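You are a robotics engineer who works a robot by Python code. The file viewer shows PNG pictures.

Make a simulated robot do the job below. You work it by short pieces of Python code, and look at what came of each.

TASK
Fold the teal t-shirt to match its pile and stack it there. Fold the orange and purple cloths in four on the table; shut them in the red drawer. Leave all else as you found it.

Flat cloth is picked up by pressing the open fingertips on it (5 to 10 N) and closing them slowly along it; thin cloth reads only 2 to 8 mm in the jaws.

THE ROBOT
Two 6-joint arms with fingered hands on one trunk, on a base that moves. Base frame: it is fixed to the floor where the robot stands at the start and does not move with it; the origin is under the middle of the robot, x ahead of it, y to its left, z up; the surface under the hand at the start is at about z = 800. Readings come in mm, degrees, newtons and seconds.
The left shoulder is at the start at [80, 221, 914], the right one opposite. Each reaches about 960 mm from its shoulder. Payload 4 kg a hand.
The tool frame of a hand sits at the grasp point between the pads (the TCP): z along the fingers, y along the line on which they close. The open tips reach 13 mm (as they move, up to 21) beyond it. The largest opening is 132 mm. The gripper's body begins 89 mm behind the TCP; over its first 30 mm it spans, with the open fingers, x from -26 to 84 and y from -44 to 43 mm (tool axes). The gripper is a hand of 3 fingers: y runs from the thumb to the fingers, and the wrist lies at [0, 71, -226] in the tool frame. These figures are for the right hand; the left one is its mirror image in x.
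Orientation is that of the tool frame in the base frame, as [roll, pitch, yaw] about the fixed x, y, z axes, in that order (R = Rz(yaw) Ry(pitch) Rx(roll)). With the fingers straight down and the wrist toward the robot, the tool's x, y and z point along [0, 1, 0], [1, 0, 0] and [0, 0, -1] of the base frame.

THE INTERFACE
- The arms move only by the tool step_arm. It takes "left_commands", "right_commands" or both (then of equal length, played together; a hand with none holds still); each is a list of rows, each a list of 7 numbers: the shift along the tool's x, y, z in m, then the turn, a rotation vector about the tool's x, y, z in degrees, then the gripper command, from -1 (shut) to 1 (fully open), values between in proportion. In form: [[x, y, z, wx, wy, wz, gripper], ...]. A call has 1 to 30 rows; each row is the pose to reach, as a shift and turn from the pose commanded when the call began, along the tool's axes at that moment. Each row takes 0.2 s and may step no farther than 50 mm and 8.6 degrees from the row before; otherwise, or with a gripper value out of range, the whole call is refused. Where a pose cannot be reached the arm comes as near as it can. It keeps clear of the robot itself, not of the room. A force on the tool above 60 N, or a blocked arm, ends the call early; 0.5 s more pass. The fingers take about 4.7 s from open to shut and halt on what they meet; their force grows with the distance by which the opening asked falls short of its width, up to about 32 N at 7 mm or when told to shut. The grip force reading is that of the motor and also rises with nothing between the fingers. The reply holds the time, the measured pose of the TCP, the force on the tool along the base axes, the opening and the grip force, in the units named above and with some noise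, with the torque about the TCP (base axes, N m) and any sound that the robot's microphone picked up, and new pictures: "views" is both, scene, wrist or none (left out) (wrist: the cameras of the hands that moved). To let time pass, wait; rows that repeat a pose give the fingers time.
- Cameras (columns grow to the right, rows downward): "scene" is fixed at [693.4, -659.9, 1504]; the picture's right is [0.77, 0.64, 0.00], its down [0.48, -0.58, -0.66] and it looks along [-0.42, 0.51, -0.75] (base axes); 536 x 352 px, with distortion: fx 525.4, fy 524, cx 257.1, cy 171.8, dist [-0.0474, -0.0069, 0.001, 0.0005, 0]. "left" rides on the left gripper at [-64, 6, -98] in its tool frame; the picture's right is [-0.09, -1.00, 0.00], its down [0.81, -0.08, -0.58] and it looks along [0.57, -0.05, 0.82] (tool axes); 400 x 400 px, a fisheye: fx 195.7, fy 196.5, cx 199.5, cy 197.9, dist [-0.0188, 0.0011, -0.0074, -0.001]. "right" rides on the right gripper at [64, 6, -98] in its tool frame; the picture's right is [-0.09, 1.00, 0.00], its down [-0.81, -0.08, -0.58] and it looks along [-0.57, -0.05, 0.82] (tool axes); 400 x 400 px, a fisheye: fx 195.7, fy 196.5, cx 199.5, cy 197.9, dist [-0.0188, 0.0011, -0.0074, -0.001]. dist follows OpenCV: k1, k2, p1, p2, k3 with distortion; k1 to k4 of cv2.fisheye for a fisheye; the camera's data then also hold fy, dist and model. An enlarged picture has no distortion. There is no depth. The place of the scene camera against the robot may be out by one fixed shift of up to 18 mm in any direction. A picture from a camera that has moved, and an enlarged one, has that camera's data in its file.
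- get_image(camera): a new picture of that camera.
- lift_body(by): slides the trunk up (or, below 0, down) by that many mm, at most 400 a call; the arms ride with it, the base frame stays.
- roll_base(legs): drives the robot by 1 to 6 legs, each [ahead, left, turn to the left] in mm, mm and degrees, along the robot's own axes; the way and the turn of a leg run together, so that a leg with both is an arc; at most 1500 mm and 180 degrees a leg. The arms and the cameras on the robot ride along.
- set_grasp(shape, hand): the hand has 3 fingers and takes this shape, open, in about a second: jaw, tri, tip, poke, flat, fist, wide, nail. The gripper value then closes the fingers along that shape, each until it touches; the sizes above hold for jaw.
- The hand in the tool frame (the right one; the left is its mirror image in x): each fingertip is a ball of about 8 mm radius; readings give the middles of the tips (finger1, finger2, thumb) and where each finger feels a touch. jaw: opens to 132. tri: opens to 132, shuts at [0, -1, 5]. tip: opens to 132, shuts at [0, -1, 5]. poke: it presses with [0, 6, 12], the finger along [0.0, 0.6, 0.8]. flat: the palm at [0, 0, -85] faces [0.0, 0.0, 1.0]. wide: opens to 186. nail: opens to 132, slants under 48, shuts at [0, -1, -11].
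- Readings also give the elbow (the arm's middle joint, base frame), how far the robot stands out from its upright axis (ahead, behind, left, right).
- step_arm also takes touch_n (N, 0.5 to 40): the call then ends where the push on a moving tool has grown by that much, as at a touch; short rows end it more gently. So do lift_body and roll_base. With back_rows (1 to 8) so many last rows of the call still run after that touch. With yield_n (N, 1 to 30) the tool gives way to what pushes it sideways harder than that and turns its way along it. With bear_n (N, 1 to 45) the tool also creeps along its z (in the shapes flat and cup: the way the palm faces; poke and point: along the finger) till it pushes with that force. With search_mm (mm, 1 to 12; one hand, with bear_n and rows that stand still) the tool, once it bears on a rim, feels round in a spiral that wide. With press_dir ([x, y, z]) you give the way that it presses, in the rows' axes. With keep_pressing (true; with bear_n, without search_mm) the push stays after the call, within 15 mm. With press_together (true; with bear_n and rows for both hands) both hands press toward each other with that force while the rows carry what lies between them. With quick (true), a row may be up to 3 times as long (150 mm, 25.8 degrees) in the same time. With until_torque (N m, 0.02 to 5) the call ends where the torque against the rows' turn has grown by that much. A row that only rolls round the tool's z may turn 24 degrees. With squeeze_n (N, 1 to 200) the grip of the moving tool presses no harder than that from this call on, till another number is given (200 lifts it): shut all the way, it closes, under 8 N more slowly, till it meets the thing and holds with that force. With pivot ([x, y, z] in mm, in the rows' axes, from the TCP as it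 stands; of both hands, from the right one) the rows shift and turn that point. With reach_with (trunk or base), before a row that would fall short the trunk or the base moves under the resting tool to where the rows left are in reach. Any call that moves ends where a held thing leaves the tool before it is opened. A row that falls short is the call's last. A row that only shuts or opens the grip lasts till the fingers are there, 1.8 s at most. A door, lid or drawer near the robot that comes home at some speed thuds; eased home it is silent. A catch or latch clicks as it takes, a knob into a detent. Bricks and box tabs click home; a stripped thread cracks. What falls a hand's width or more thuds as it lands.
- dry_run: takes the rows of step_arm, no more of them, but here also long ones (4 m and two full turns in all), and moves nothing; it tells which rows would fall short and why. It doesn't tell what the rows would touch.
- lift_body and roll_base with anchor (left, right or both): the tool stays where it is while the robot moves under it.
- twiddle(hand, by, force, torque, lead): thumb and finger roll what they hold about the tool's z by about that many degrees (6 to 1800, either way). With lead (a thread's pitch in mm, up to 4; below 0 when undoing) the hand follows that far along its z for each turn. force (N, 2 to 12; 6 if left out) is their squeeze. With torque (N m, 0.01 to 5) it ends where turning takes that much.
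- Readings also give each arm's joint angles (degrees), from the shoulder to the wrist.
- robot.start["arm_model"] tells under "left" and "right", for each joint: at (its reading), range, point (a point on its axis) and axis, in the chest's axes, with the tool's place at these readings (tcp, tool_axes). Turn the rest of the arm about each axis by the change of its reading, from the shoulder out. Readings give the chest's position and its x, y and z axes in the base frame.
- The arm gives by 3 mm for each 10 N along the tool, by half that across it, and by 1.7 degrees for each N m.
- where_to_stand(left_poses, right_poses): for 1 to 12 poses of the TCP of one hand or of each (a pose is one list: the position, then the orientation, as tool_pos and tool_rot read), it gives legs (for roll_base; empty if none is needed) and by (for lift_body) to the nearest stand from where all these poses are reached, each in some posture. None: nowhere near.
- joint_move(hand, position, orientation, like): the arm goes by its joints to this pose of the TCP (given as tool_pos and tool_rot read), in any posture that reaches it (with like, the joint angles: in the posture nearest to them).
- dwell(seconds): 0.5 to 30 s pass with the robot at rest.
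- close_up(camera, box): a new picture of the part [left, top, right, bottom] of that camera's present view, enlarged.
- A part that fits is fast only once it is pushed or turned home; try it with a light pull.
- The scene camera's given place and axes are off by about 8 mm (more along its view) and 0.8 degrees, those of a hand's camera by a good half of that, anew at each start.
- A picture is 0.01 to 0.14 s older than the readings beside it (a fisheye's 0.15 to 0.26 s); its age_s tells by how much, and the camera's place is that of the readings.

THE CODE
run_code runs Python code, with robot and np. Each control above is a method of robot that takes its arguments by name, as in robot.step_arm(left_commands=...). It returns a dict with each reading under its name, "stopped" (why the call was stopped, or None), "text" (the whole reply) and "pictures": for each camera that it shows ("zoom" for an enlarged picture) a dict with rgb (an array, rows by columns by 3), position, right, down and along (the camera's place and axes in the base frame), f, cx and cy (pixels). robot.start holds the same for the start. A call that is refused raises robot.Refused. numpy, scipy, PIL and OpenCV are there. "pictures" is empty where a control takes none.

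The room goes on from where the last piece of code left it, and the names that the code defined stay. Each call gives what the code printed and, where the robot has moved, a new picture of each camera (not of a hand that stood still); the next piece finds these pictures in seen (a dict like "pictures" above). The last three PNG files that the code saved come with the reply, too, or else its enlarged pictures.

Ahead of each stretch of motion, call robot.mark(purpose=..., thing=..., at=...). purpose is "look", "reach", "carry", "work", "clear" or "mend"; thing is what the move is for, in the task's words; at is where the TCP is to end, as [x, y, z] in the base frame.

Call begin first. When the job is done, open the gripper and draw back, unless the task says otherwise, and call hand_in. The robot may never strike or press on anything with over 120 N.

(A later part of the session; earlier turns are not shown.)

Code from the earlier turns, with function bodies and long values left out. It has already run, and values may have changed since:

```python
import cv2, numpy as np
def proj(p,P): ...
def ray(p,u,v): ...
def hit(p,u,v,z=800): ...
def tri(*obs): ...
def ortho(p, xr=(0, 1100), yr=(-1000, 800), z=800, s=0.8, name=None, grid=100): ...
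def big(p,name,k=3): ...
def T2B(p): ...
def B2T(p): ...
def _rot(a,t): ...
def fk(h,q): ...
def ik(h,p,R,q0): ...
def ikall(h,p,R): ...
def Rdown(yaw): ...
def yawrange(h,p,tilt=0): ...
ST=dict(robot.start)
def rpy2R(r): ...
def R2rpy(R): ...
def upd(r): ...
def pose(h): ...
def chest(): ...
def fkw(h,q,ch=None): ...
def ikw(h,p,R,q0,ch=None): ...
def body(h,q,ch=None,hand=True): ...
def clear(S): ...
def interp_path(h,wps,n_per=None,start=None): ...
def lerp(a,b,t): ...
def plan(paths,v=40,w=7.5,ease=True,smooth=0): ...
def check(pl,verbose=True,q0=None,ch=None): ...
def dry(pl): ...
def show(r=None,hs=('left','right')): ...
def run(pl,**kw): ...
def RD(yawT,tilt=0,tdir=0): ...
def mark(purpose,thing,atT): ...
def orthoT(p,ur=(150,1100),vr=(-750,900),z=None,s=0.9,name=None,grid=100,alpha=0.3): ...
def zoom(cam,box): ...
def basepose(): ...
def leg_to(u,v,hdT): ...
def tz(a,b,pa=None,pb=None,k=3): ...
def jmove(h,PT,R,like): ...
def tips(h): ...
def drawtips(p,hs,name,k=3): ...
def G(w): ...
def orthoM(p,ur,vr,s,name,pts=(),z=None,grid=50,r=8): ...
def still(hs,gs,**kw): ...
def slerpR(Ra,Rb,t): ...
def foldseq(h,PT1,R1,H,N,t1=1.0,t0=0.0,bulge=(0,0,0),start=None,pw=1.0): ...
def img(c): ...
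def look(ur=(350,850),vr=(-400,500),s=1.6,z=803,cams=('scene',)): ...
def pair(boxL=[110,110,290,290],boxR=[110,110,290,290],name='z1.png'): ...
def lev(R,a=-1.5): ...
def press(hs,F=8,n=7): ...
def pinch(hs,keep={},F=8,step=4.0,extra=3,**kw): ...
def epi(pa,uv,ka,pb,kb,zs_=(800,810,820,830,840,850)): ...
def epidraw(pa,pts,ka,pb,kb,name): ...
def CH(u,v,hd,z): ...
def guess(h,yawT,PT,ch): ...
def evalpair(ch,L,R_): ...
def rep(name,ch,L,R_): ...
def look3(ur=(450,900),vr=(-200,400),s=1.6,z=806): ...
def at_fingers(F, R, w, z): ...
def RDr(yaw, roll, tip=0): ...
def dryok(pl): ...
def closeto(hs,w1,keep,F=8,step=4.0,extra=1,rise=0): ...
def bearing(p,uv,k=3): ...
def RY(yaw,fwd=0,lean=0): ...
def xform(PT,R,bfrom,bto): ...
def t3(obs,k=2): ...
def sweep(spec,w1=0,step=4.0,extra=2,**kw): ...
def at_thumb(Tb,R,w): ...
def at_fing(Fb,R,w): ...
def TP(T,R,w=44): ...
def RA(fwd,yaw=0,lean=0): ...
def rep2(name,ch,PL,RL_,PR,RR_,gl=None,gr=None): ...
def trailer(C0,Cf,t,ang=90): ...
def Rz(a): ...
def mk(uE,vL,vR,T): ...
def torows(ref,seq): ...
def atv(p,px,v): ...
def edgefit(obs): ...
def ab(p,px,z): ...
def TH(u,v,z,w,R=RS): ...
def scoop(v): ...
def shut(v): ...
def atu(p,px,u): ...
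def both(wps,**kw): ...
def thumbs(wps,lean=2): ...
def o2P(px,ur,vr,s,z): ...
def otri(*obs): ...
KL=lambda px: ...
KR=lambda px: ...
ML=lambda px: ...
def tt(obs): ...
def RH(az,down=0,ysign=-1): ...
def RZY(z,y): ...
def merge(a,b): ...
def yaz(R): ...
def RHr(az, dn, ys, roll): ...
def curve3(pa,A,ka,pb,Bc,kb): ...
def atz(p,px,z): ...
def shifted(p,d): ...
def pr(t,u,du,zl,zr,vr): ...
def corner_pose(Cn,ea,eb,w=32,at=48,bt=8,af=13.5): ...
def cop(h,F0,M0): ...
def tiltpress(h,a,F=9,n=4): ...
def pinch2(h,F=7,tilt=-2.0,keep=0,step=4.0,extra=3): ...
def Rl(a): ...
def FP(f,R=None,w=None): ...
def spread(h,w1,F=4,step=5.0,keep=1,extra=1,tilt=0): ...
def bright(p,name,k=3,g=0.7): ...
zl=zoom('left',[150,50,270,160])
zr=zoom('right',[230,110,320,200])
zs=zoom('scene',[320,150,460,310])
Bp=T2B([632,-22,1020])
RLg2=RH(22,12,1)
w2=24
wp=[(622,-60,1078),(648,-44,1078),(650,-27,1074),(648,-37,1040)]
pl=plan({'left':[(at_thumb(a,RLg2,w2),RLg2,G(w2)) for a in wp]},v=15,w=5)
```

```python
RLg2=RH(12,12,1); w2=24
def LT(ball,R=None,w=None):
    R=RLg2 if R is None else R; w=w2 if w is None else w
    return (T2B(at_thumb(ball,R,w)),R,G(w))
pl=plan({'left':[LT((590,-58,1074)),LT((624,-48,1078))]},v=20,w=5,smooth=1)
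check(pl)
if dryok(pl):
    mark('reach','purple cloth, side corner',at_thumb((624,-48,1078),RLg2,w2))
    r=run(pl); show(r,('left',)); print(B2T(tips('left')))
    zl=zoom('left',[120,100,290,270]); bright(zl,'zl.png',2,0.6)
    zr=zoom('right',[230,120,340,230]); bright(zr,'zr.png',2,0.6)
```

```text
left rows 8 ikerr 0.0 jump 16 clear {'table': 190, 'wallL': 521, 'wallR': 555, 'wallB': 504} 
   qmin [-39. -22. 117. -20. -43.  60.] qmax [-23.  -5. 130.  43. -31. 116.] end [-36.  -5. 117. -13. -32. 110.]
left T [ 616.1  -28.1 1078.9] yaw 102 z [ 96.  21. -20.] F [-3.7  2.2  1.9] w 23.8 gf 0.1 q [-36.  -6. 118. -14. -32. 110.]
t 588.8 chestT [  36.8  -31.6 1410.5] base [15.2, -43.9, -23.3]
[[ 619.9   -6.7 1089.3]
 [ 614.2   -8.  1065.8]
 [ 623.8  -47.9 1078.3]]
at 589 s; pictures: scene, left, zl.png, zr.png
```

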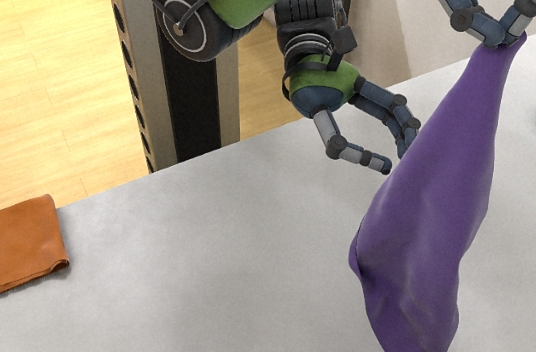

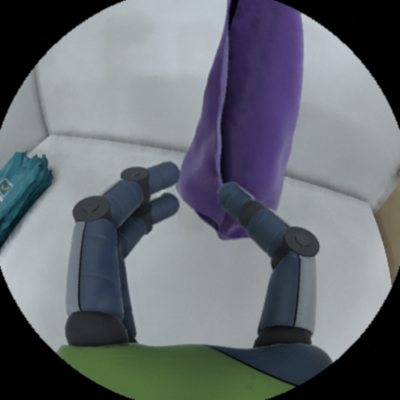

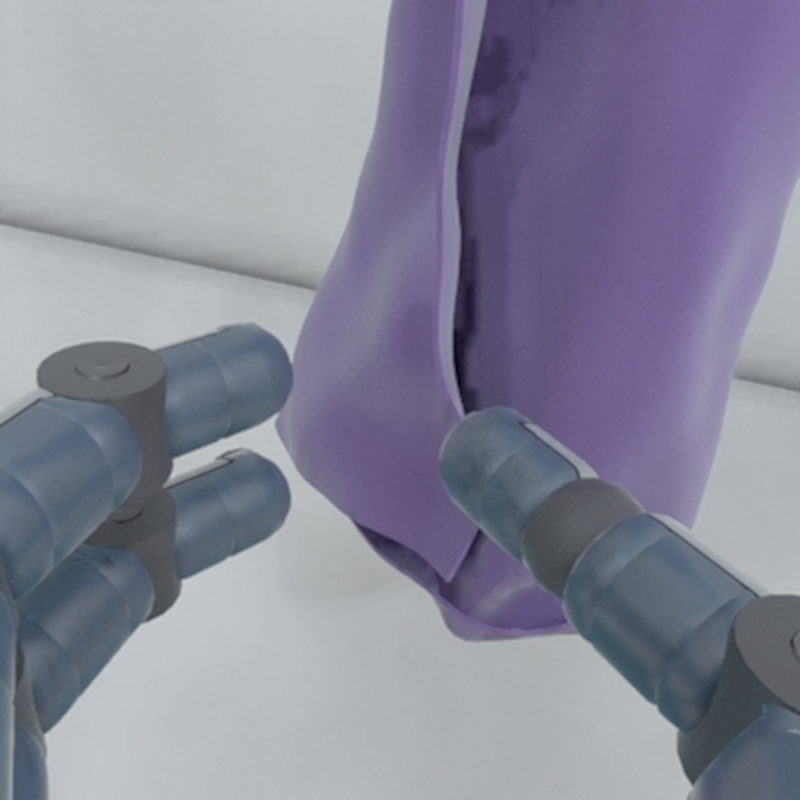

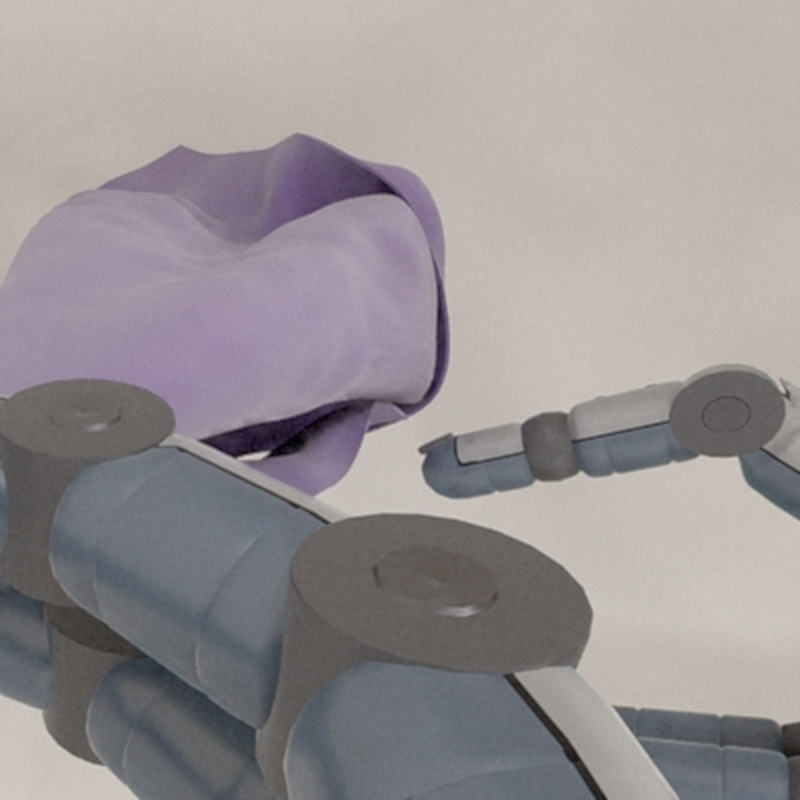

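```python
for X in ((624,-48,1078),(640,-33,1078),(648,-42,1078),(654,-38,1075),(654,-36,1055),(650,-38,1040),(630,-47,1025)):
    print(X,(proj(zr,T2B(X))*2).round(),(proj(zl,T2B(X))*2).round())
print('B',tt([(zl,(448,582),2),(zr,(408,417),2)]))
curve3(zl,[(475,535),(462,412),(443,350),(440,280),(442,200),(448,120),(458,40)],2,zr,[(408,417),(395,404),(372,402),(368,425),(358,455),(345,475),(330,487),(312,495)],2)
```

```text
(624, -48, 1078) [432. 460.] [506. 442.]
(640, -33, 1078) [346. 480.] [431. 361.]
(648, -42, 1078) [336. 440.] [488. 345.]
(654, -38, 1075) [309. 441.] [468. 334.]
(654, -36, 1055) [311. 435.] [441. 410.]
(650, -38, 1040) [331. 426.] [436. 474.]
(630, -47, 1025) [409. 420.] [451. 597.]
B (array([ 631.,  -47., 1028.]), array([1.4, 1.4]))
(475, 535) [ 642.  -49. 1033.] [0.1 0.1] [376. 402.]
(462, 412) [ 641.  -40. 1068.] [0. 0.] [359. 451.]
(443, 350) [ 641.  -34. 1080.] [0. 0.] [344. 476.]
(440, 280) [ 644.  -32. 1092.] [0. 0.] [326. 489.]
(442, 200) [ 647.  -30. 1104.] [0.9 0.9] [312. 495.]
(448, 120) [ 648.  -31. 1115.] [2.9 2.9] [312. 495.]
(458, 40) [ 648.  -32. 1125.] [4.4 4.4] [312. 495.]
at 589 s; pictures: none, as the robot has not moved
```

```python
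pl=plan({'left':[LT((644,-46,1084)),LT((656,-40,1081)),LT((656,-37,1062)),LT((653,-37,1042))]},v=9,w=5,smooth=1)
if dryok(pl):
    mark('reach','purple cloth, side corner',at_thumb((653,-37,1042),RLg2,w2))
    r=run(pl); show(r,('left',)); print(B2T(tips('left')))
    zl=zoom('left',[120,100,290,270]); bright(zl,'zl.png',2,0.6)
    zr=zoom('right',[220,110,330,220]); bright(zr,'zr.png',2,0.6)
```

```text
left T [ 644.4  -17.2 1043. ] yaw 102 z [ 96.  21. -20.] F [-3.6  1.2  2.4] w 23.8 gf 0.0 q [-32.  -4. 110.  -7. -25. 105.]
t 591.6 chestT [  36.7  -31.7 1410.5] base [15.3, -43.9, -23.3]
[[ 648.3    4.3 1053.4]
 [ 642.5    2.9 1029.9]
 [ 652.1  -37.  1042.4]]
at 592 s; pictures: scene, left, zl.png, zr.png
```

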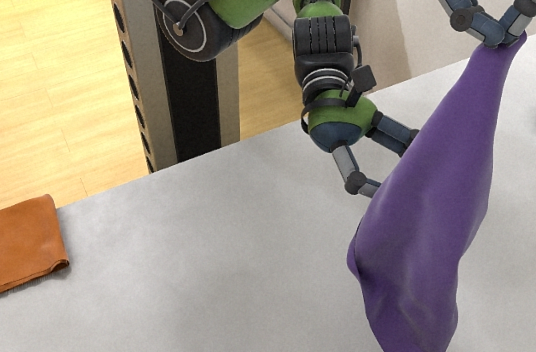

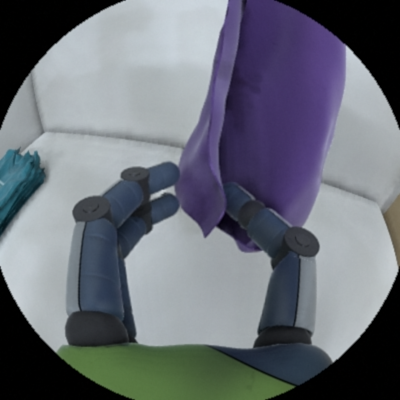

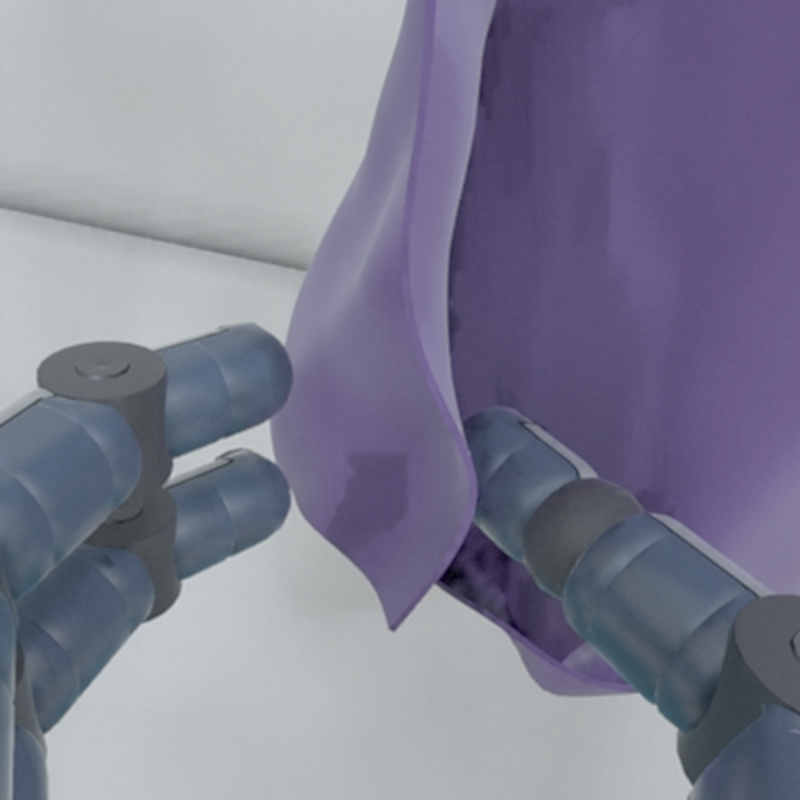

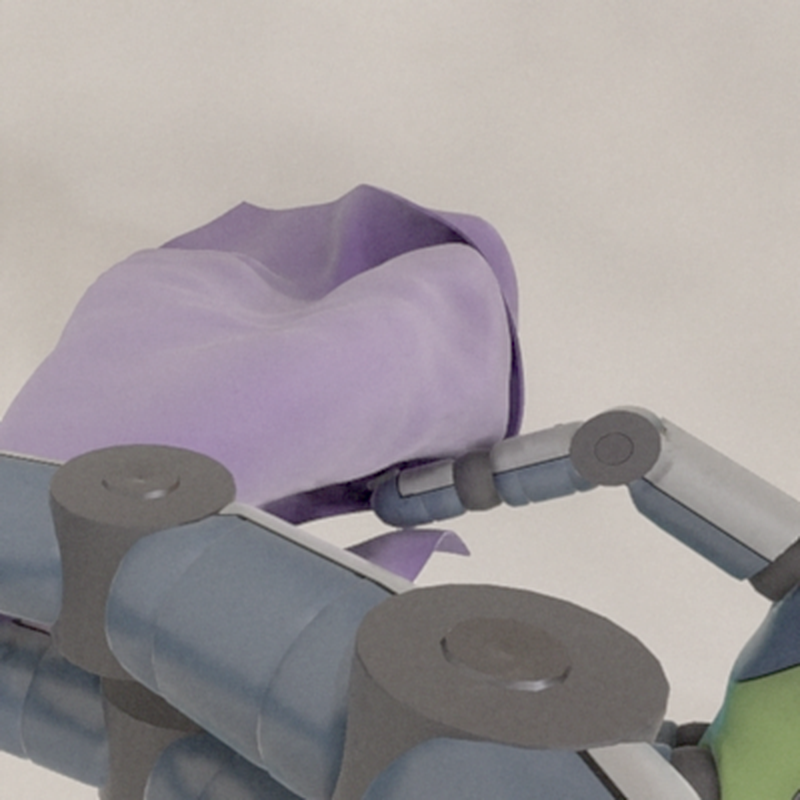

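```python
B3=tt([(zl,(392,630),2),(zr,(470,555),2)]); print('B',B3)
curve3(zl,[(440,580),(470,530),(475,480),(455,410),(425,350),(407,280),(410,200)],2,zr,[(470,555),(460,537),(448,530),(438,545),(425,565),(412,582),(395,600)],2)
p,R=pose('left'); print(R.T@(T2B(B3[0])-p))
for a in ((370,585),(330,550),(300,510)): print([atz(zl,(a[0]/2,a[1]/2),z) for z in (1025,1030)])
```

```text
B (array([ 622.,  -27., 1030.]), array([1., 1.]))
(440, 580) [ 623.  -31. 1043.] [0.1 0.1] [470. 555.]
(470, 530) [ 624.  -33. 1053.] [0.1 0. ] [470. 555.]
(475, 480) [ 633.  -33. 1053.] [0.1 0.1] [440. 542.]
(455, 410) [ 634.  -28. 1063.] [0. 0.] [426. 563.]
(425, 350) [ 635.  -23. 1070.] [0.1 0.1] [413. 581.]
(407, 280) [ 637.  -19. 1078.] [0.1 0.1] [399. 596.]
(410, 200) [ 638.  -19. 1087.] [1. 1.] [395. 600.]
[ 17.6  -5.  -20.8]
[array([ 632.,  -21., 1025.]), array([ 629.,  -21., 1030.])]
[array([ 637.,  -13., 1025.]), array([ 633.,  -14., 1030.])]
[array([ 643.,   -6., 1025.]), array([ 639.,   -7., 1030.])]
at 592 s; pictures: none, as the robot has not moved
```

```python
p,R=pose('left'); p1=p-R[:,2]*5+np.array([0,0,-1.5])
seq=[(p+(p1-p)*min(1,(k+1)/3),R,G(max(0,w2*(1-(k+1)/6)))) for k in range(9)]
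mark('work','purple cloth, pinch the side corner',B2T(p1))
r=run({'left':seq}); show(r,('left',))
zl=zoom('left',[120,100,290,270]); bright(zl,'zl.png',2,0.6)
zr=zoom('right',[220,110,330,220]); bright(zr,'zr.png',2,0.6)
```

```text
left T [ 640.1  -18.6 1043. ] yaw 102 z [ 96.  20. -20.] F [-3.6  1.5  2.4] w 8.6 gf 31.5 q [-32.  -5. 110.  -9. -25. 106.]
t 593.8 chestT [  36.7  -31.7 1410.5] base [15.3, -43.9, -23.3]
at 594 s; pictures: scene, left, zl.png, zr.png
```

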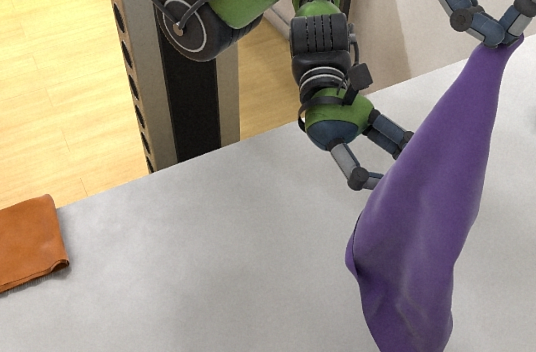

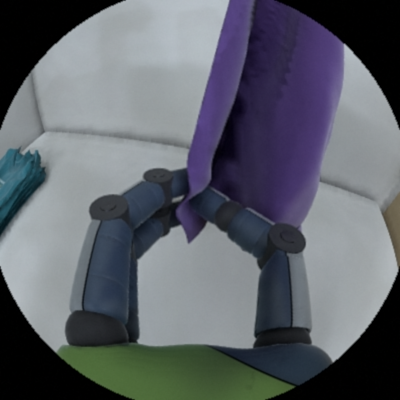

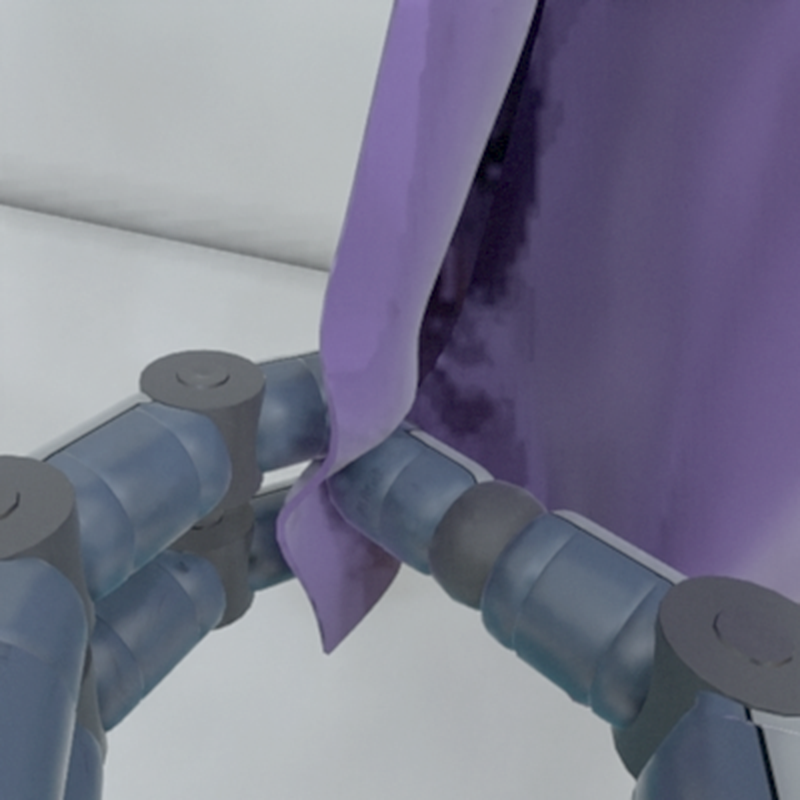

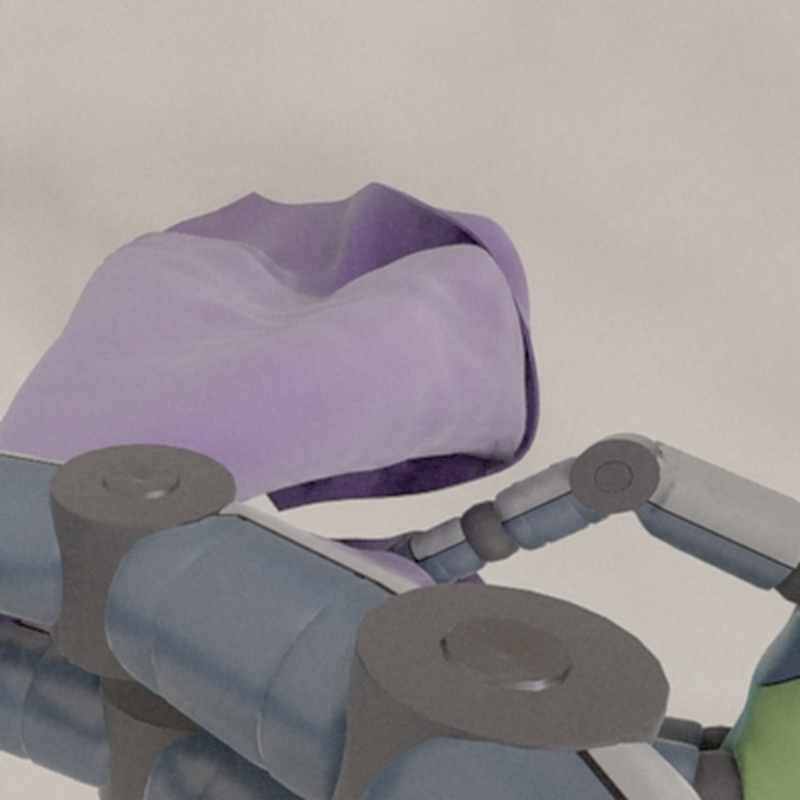

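```python
def gp(h):
    p,R=pose(h); return B2T(p+R@(np.array([-6,0,4.]) if h=='right' else np.array([0,0,4.])))
print(gp('left'),gp('right'),np.linalg.norm(gp('left')-gp('right')))
qR=np.array(ST['right_joint angles']); qL=np.array(ST['left_joint angles'])
for bu in (35,-30):
  ch=CH(bu,-33,0,1410)
  for (u,z) in ((560,1160),(480,1120),(620,1020),(660,960),(500,815)):
    rep2(f'{bu} {u} {z}',ch,(u,125,z),RA(50,0),(u,-128,z),RD(-105,22,0),[0,-10,0,120,0,-70,0],qR)
```

```text
[ 644.   -17.7 1042.2] [ 699.8  -46.  1289.9] 255.54337936114055
35 560 1160 err 68 0 aa 113 tab 193 wL 572 wR 367 wB 455 qL [ -12.   -0.  143.   -4. -115.    9.] qR [  -9.   20.  133.   35. -110.  132.]
35 480 1120 err 56 0 aa 95 tab 185 wL 555 wR 358 wB 535 qL [ -16.  -11.  147.   -6. -115.   13.] qR [ -12.    5.  146.   33. -107.  132.]
35 620 1020 err 5 0 aa 101 tab 184 wL 579 wR 358 wB 395 qL [  -9.    7.  119.   -2. -115.    9.] qR [ -8.  11. 115.  34. -88. 116.]
35 660 960 err 0 0 aa 101 tab 184 wL 580 wR 358 wB 355 qL [  -9.    9.  106.   -2. -105.    8.] qR [ -7.  13. 101.  35. -78. 109.]
35 500 815 err 0 0 aa 101 tab 45 wL 547 wR 333 wB 515 qL [-14. -17. 109.  -2. -82.  14.] qR [-11. -14. 107.  38. -59.  98.]
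-30 560 1160 err 63 0 aa 107 tab 204 wL 582 wR 367 wB 455 qL [ -10.   10.  131.   -3. -115.    8.] qR [  -8.   26.  121.   35. -106.  128.]
-30 480 1120 err 51 0 aa 110 tab 203 wL 568 wR 363 wB 535 qL [ -12.   -4.  142.   -3. -115.   10.] qR [ -10.   13.  135.   34. -105.  129.]
-30 620 1020 err 0 0 aa 101 tab 203 wL 585 wR 363 wB 395 qL [  -8.   16.  107.   -2. -114.    7.] qR [ -7.  20. 102.  34. -85. 113.]
-30 660 960 err 0 0 aa 101 tab 190 wL 586 wR 363 wB 355 qL [  -7.   19.   93.   -1. -102.    7.] qR [ -6.  23.  87.  36. -75. 105.]
-30 500 815 err 0 0 aa 101 tab 45 wL 563 wR 345 wB 515 qL [-11.  -8. 101.  -2. -83.  11.] qR [ -9.  -4.  98.  39. -60.  97.]
at 594 s; pictures: none, as the robot has not moved
```

```python
offR=np.array([-6,0,4.]); offL=np.array([0,0,4.])
def two(gl,Rl_,gr,Rr_): return (T2B(gl)-Rl_@offL,Rl_,None),(T2B(gr)-Rr_@offR,Rr_,None)
gl0,gr0=gp('left'),gp('right'); m0=(gl0+gr0)/2; d0=(gl0-gr0); L0=np.linalg.norm(d0); d0/=L0
m1=np.array([545,0,1150.]); d1=np.array([0,1,0.])
RL0,RR0=pose('left')[1],pose('right')[1]; RL1=RA(80,-8); RR1=RD(-105,22,0)
WL=[];WR=[]
for t in np.linspace(0,1,9)[1:]:
    om=np.arccos(d0@d1); d=(np.sin((1-t)*om)*d0+np.sin(t*om)*d1)/np.sin(om)
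    L=L0-10*np.sin(np.pi*t)-5*t; m=m0+(m1-m0)*t
    a,b=two(m+d*L/2,slerpR(RL0,RL1,t),m-d*L/2,slerpR(RR0,RR1,t)); WL.append(a); WR.append(b)
pl=plan({'left':WL,'right':WR},v=22,w=6)
check(pl)
if dryok(pl):
    mark('work','purple cloth, spread',m1+[0,125,0])
    r=run(pl); show(r); print(np.linalg.norm(gp('left')-gp('right')))
    big(img('scene'),'s.png',2); big(img('left'),'l.png',2); big(img('right'),'r.png',2)
```

```text
left rows 18 ikerr 9.8 jump 11 clear {'table': 177, 'wallL': 546, 'wallR': 577, 'wallB': 484} 
   qmin [-31. -16. 111.  -5. -95.   1.] qmax [ -9.  -5. 147.  14. -26. 100.] end [ -9. -12. 147.  -1. -95.   1.]
right rows 18 ikerr 0.0 jump 4 clear {'table': 199, 'wallL': 816, 'wallR': 368, 'wallB': 375} 
   qmin [ -25.   18.  115.  -11. -110.  132.] qmax [-10.  42. 136.  35. -88. 167.] end [ -10.   18.  136.   35. -110.  132.]
   arm-arm 34
left hand would fall short: row 17, 18 (row 17: joint 3 at its end (1 is at the shoulder); short by 10.0 mm and 4.0 degrees; the last pose is in reach with the trunk moved by 50.0 mm; with reach_with the robot looks for a place from which the rows are in reach)
left fingertips at the last pose, as now bent (base frame): [[543.0, -107.0, 1154.0], [556.0, -86.0, 1155.0], [545.0, -94.0, 1147.0]]
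right fingertips at the last pose, as now bent (base frame): [[464.0, -340.0, 1159.0], [443.0, -331.0, 1148.0], [459.0, -328.0, 1155.0]]
at 594 s; pictures: scene
```

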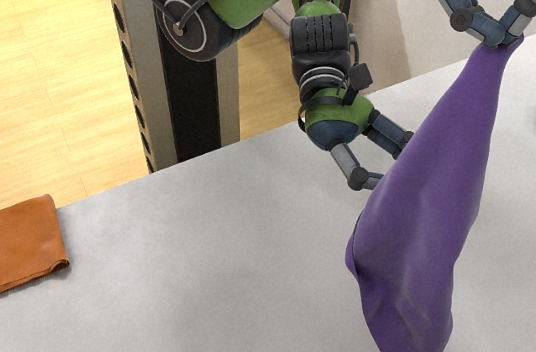

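```python
m1=np.array([580,0,1145.]); RL1=RA(75,-8)
WL=[];WR=[]
for t in np.linspace(0,1,9)[1:]:
    om=np.arccos(d0@d1); d=(np.sin((1-t)*om)*d0+np.sin(t*om)*d1)/np.sin(om)
    L=L0-10*np.sin(np.pi*t)-5*t; m=m0+(m1-m0)*t
    a,b=two(m+d*L/2,slerpR(RL0,RL1,t),m-d*L/2,slerpR(RR0,RR1,t)); WL.append(a); WR.append(b)
pl=plan({'left':WL,'right':WR},v=22,w=6)
check(pl)
if dryok(pl):
    mark('work','purple cloth, spread',m1+[0,125,0])
    r=run(pl); show(r); print(np.linalg.norm(gp('left')-gp('right')))
    big(img('scene'),'s.png',2); big(img('left'),'l.png',2); big(img('right'),'r.png',2)
```

```text
left rows 18 ikerr 0.0 jump 11 clear {'table': 177, 'wallL': 553, 'wallR': 577, 'wallB': 482} 
   qmin [ -31.  -11.  111.   -4. -105.   -0.] qmax [ -8.  -3. 143.  16. -27.  99.] end [  -8.   -3.  143.    0. -105.   -0.]
right rows 18 ikerr 0.0 jump 4 clear {'table': 206, 'wallL': 816, 'wallR': 368, 'wallB': 374} 
   qmin [ -25.   21.  115.  -11. -107.  130.] qmax [ -9.  42. 129.  35. -88. 167.] end [  -9.   21.  129.   35. -107.  130.]
   arm-arm 34
left T [ 576.   126.6 1145.1] yaw -6 z [ 96. -13. -26.] F [-2.   1.   1.4] w 6.4 gf 31.9 q [  -7.   -3.  144.    1. -105.   -0.]
right T [ 583.2 -127.3 1151.2] yaw -104 z [ 37.   0. -93.] F [ 1.1 -0.1  1.4] w 2.4 gf 14.2 q [  -9.   21.  130.   35. -108.  130.]
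t 598.6 chestT [  36.2  -31.9 1410.5] base [15.3, -43.9, -23.3]
251.88561609581294
at 600 s; pictures: scene, right, left, s.png, l.png, r.png
```

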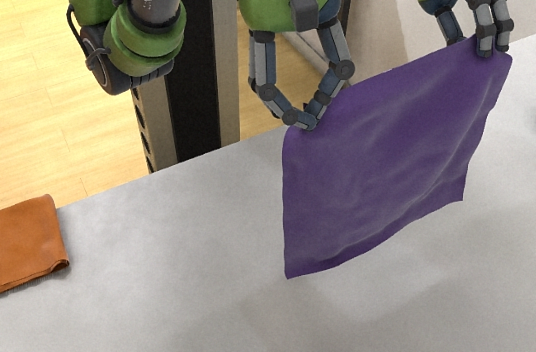

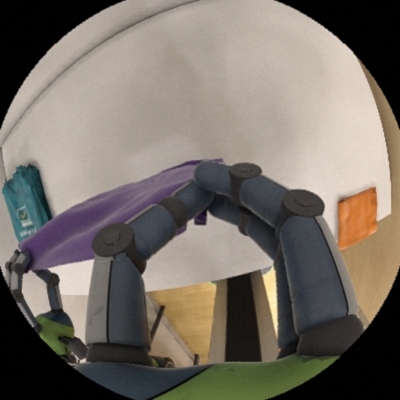

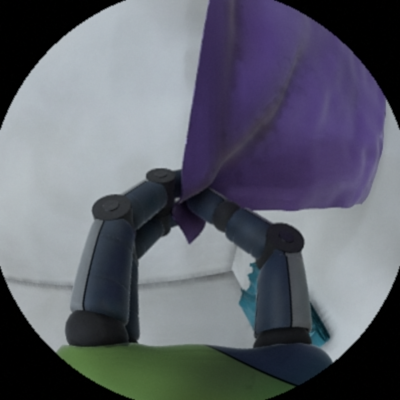

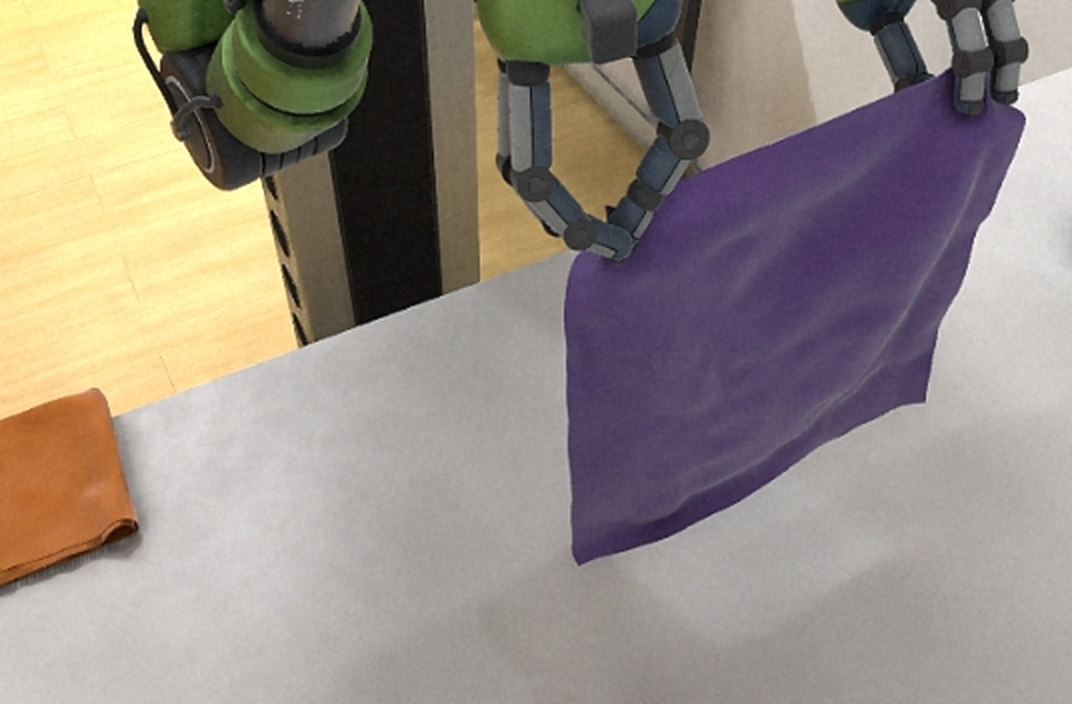

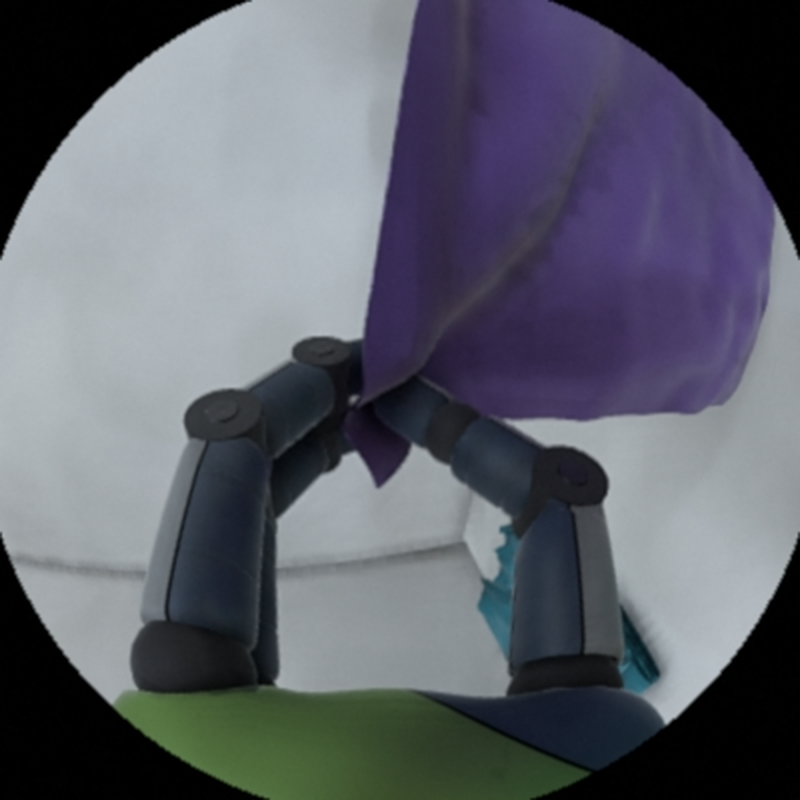

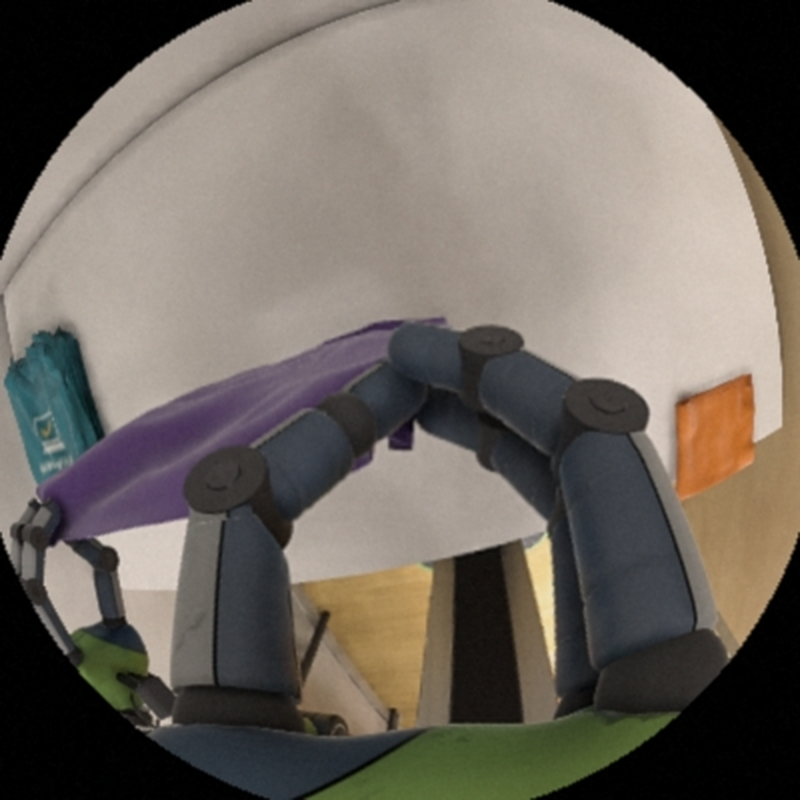

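```python
zs=zoom('scene',[270,130,490,290]); bright(zs,'zs.png',2,0.7)
zl=zoom('left',[290,80,400,225]); bright(zl,'zl.png',2,0.6)
zr=zoom('right',[60,120,240,260]); bright(zr,'zr.png',2,0.6)
```

```text
at 600 s; pictures: zs.png, zl.png, zr.png
```

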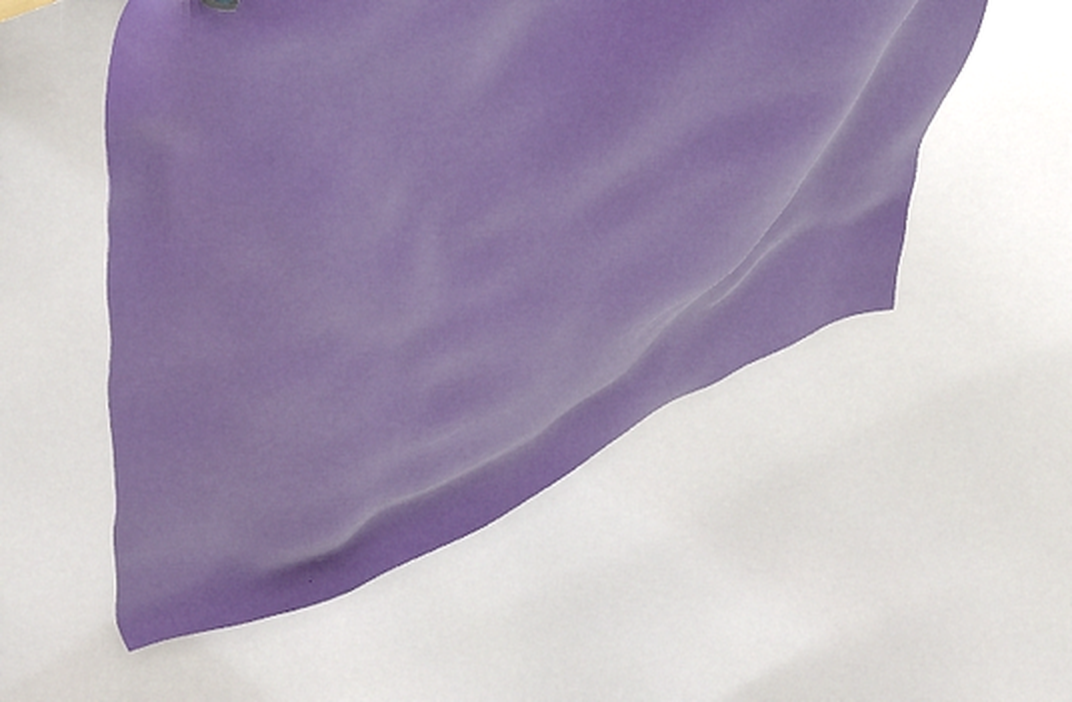

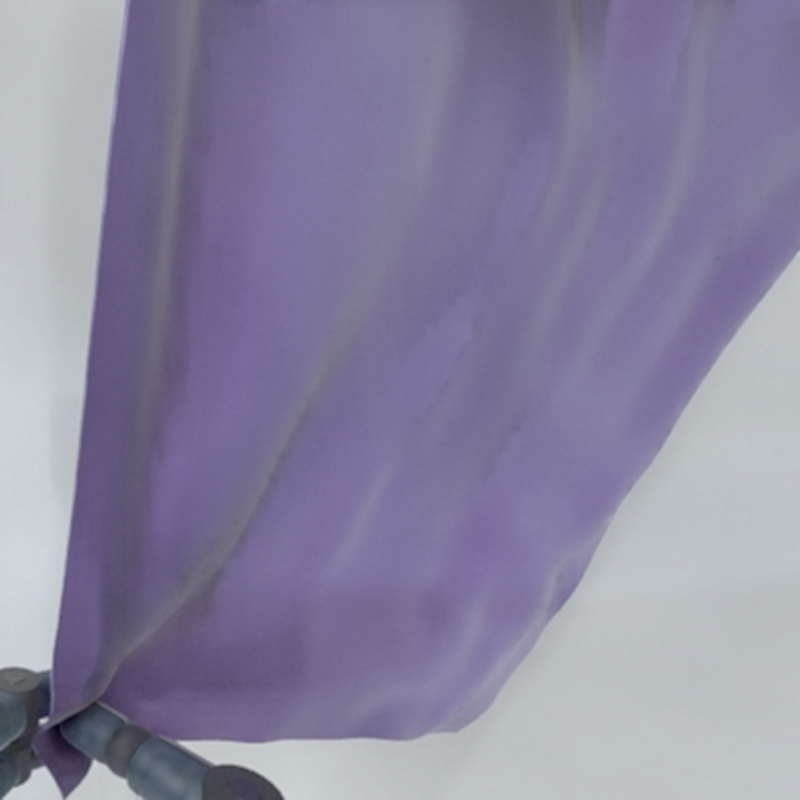

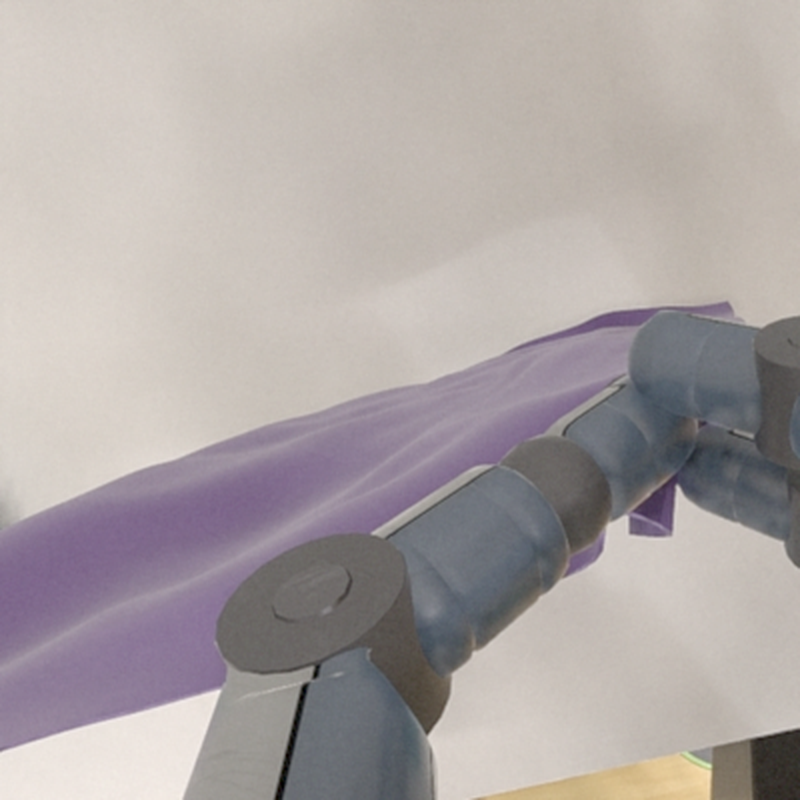

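```python
zs2=shifted(zs,(-2,-6,0))
print('D',tt([(zs2,(129,650),2),(zr,(728,302),2)]))
curve3(zs2,[(894,309),(840,318),(750,365),(670,402),(590,462),(490,525),(400,570)],2,zl,[(420,738),(460,730),(490,705),(545,630),(580,582),(615,515),(670,435),(730,345),(800,250)],2)
curve3(zs2,[(240,626),(345,594),(400,570)],2,zr,[(728,302),(650,308),(600,316),(550,333),(510,350)],2)
print('side'); curve3(zs2,[(905,230),(918,150),(945,100),(975,50)],2,zl,[(460,730),(420,738),(340,737),(260,742),(160,738)],2)
```

```text
D (array([ 585., -136.,  856.]), array([1.5, 1.5]))
(894, 309) [596. 171. 865.] [0.1 0.1] [463. 728.]
(840, 318) [591. 151. 866.] [0.1 0.1] [491. 704.]
(750, 365) [591. 112. 863.] [0.1 0.1] [535. 644.]
(670, 402) [590.  77. 862.] [0.1 0.1] [581. 581.]
(590, 462) [596.  40. 857.] [0.2 0.2] [623. 503.]
(490, 525) [598.  -3. 852.] [0.1 0.1] [696. 396.]
(400, 570) [598. -38. 850.] [0.2 0.2] [775. 284.]
(240, 626) [594. -99. 854.] [0.2 0.2] [661. 307.]
(345, 594) [600. -62. 856.] [0.1 0.1] [599. 316.]
(400, 570) [600. -41. 854.] [0.1 0.1] [567. 327.]
side
(905, 230) [589. 168. 903.] [0.1 0.1] [440. 734.]
(918, 150) [583. 164. 941.] [0.1 0.1] [412. 738.]
(945, 100) [586. 163. 968.] [0.1 0.1] [375. 737.]
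(975, 50) [589. 162. 994.] [0.1 0.1] [336. 737.]
at 600 s; pictures: none, as the robot has not moved
```

```python
mark('carry','purple cloth',(475,126,1145))
r=upd(robot.roll_base(legs=[leg_to(-72,-33,0)])); show(r); print(gp('left'),gp('right'))
vl,vr=126,-125
def GW(u,z,fl,tr=22,dz=6,du=0): return two((u+du,vl,z),RA(fl,-8),(u,vr,z+dz),RD(-105,tr,0))
wps=[GW(448,1110,75),GW(480,1092,75),GW(580,1064,74),GW(640,1010,70),GW(690,955,64,dz=3)]
pl=plan({'left':[w[0] for w in wps],'right':[w[1] for w in wps]},v=24,w=6,smooth=1)
check(pl); print(dryok(pl))
```

```text
left T [ 474.2  130.8 1144.4] yaw -6 z [ 96. -13. -26.] F [-1.9  0.7  1.2] w 6.4 gf 32.0 q [  -7.   -3.  144.    1. -105.    0.]
right T [ 483.3 -123.  1150.5] yaw -103 z [ 37.   0. -93.] F [ 1.  -0.3  1.3] w 2.4 gf 14.3 q [  -9.   21.  129.   35. -108.  130.]
t 602.2 chestT [ -64.6  -30.7 1410.4] base [-76.5, -1.5, -22.6]
[ 478.   130.3 1143.4] [ 479.3 -121.4 1144.6]
left rows 16 ikerr 0.0 jump 5 clear {'table': 161, 'wallL': 559, 'wallR': 712, 'wallB': 434} 
   qmin [  -9.  -10.   84.   -0. -103.   -3.] qmax [ -5.  20. 143.   1. -80.   0.] end [ -5.  20.  84.   1. -80.  -3.]
right rows 16 ikerr 0.0 jump 6 clear {'table': 215, 'wallL': 896, 'wallR': 366, 'wallB': 321} 
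   qmin [  -9.   15.   70.   34. -107.  101.] qmax [ -5.  34. 132.  38. -71. 130.] end [ -5.  34.  70.  38. -71. 101.]
   arm-arm 128
True
at 603 s; pictures: scene, right, left
```

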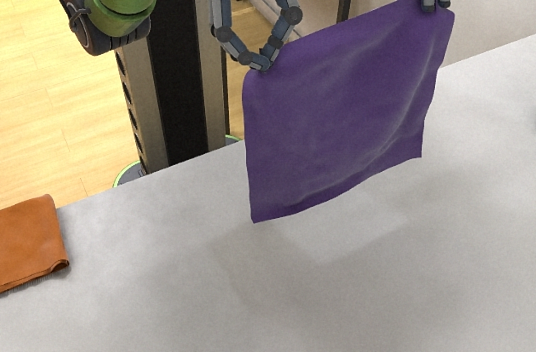

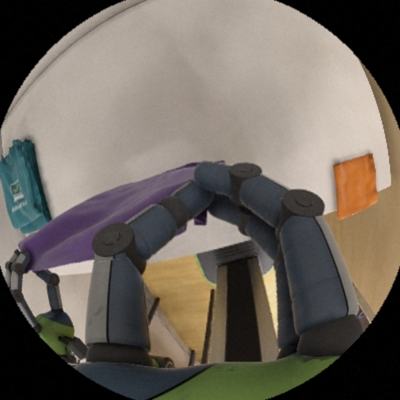

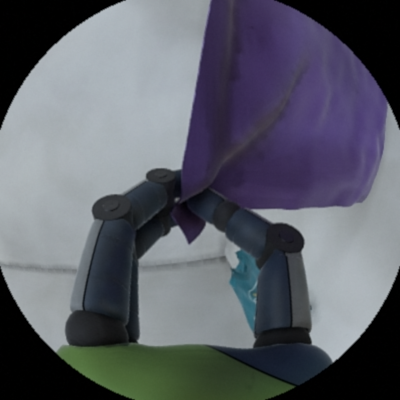

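```python
vl,vr=130,-121
wps=[GW(458,1114,75),GW(480,1100,75),GW(560,1078,74),GW(600,1060,73),GW(648,1010,70),GW(692,958,64,dz=3)]
pl=plan({'left':[w[0] for w in wps],'right':[w[1] for w in wps]},v=22,w=6,smooth=1)
if dryok(pl):
    mark('work','purple cloth, lay down the lower half',(692,130,958))
    r=run(pl); show(r)
    big(img('scene'),'s.png',2); big(img('left'),'l.png',2); big(img('right'),'r.png',2)
```

```text
left T [687.3 130.3 960.8] yaw -8 z [ 89. -12. -44.] F [-1.6  0.6  1.2] w 6.2 gf 32.0 q [ -4.  20.  85.   2. -81.  -4.]
right T [ 695.  -122.6  967.6] yaw -104 z [ 38.  -0. -93.] F [1.  0.1 1.6] w 2.4 gf 13.6 q [ -6.  34.  71.  37. -71. 102.]
t 611.2 chestT [ -64.6  -30.7 1410.5] base [-76.5, -1.5, -22.5]
at 611 s; pictures: scene, right, left, s.png, l.png, r.png
```

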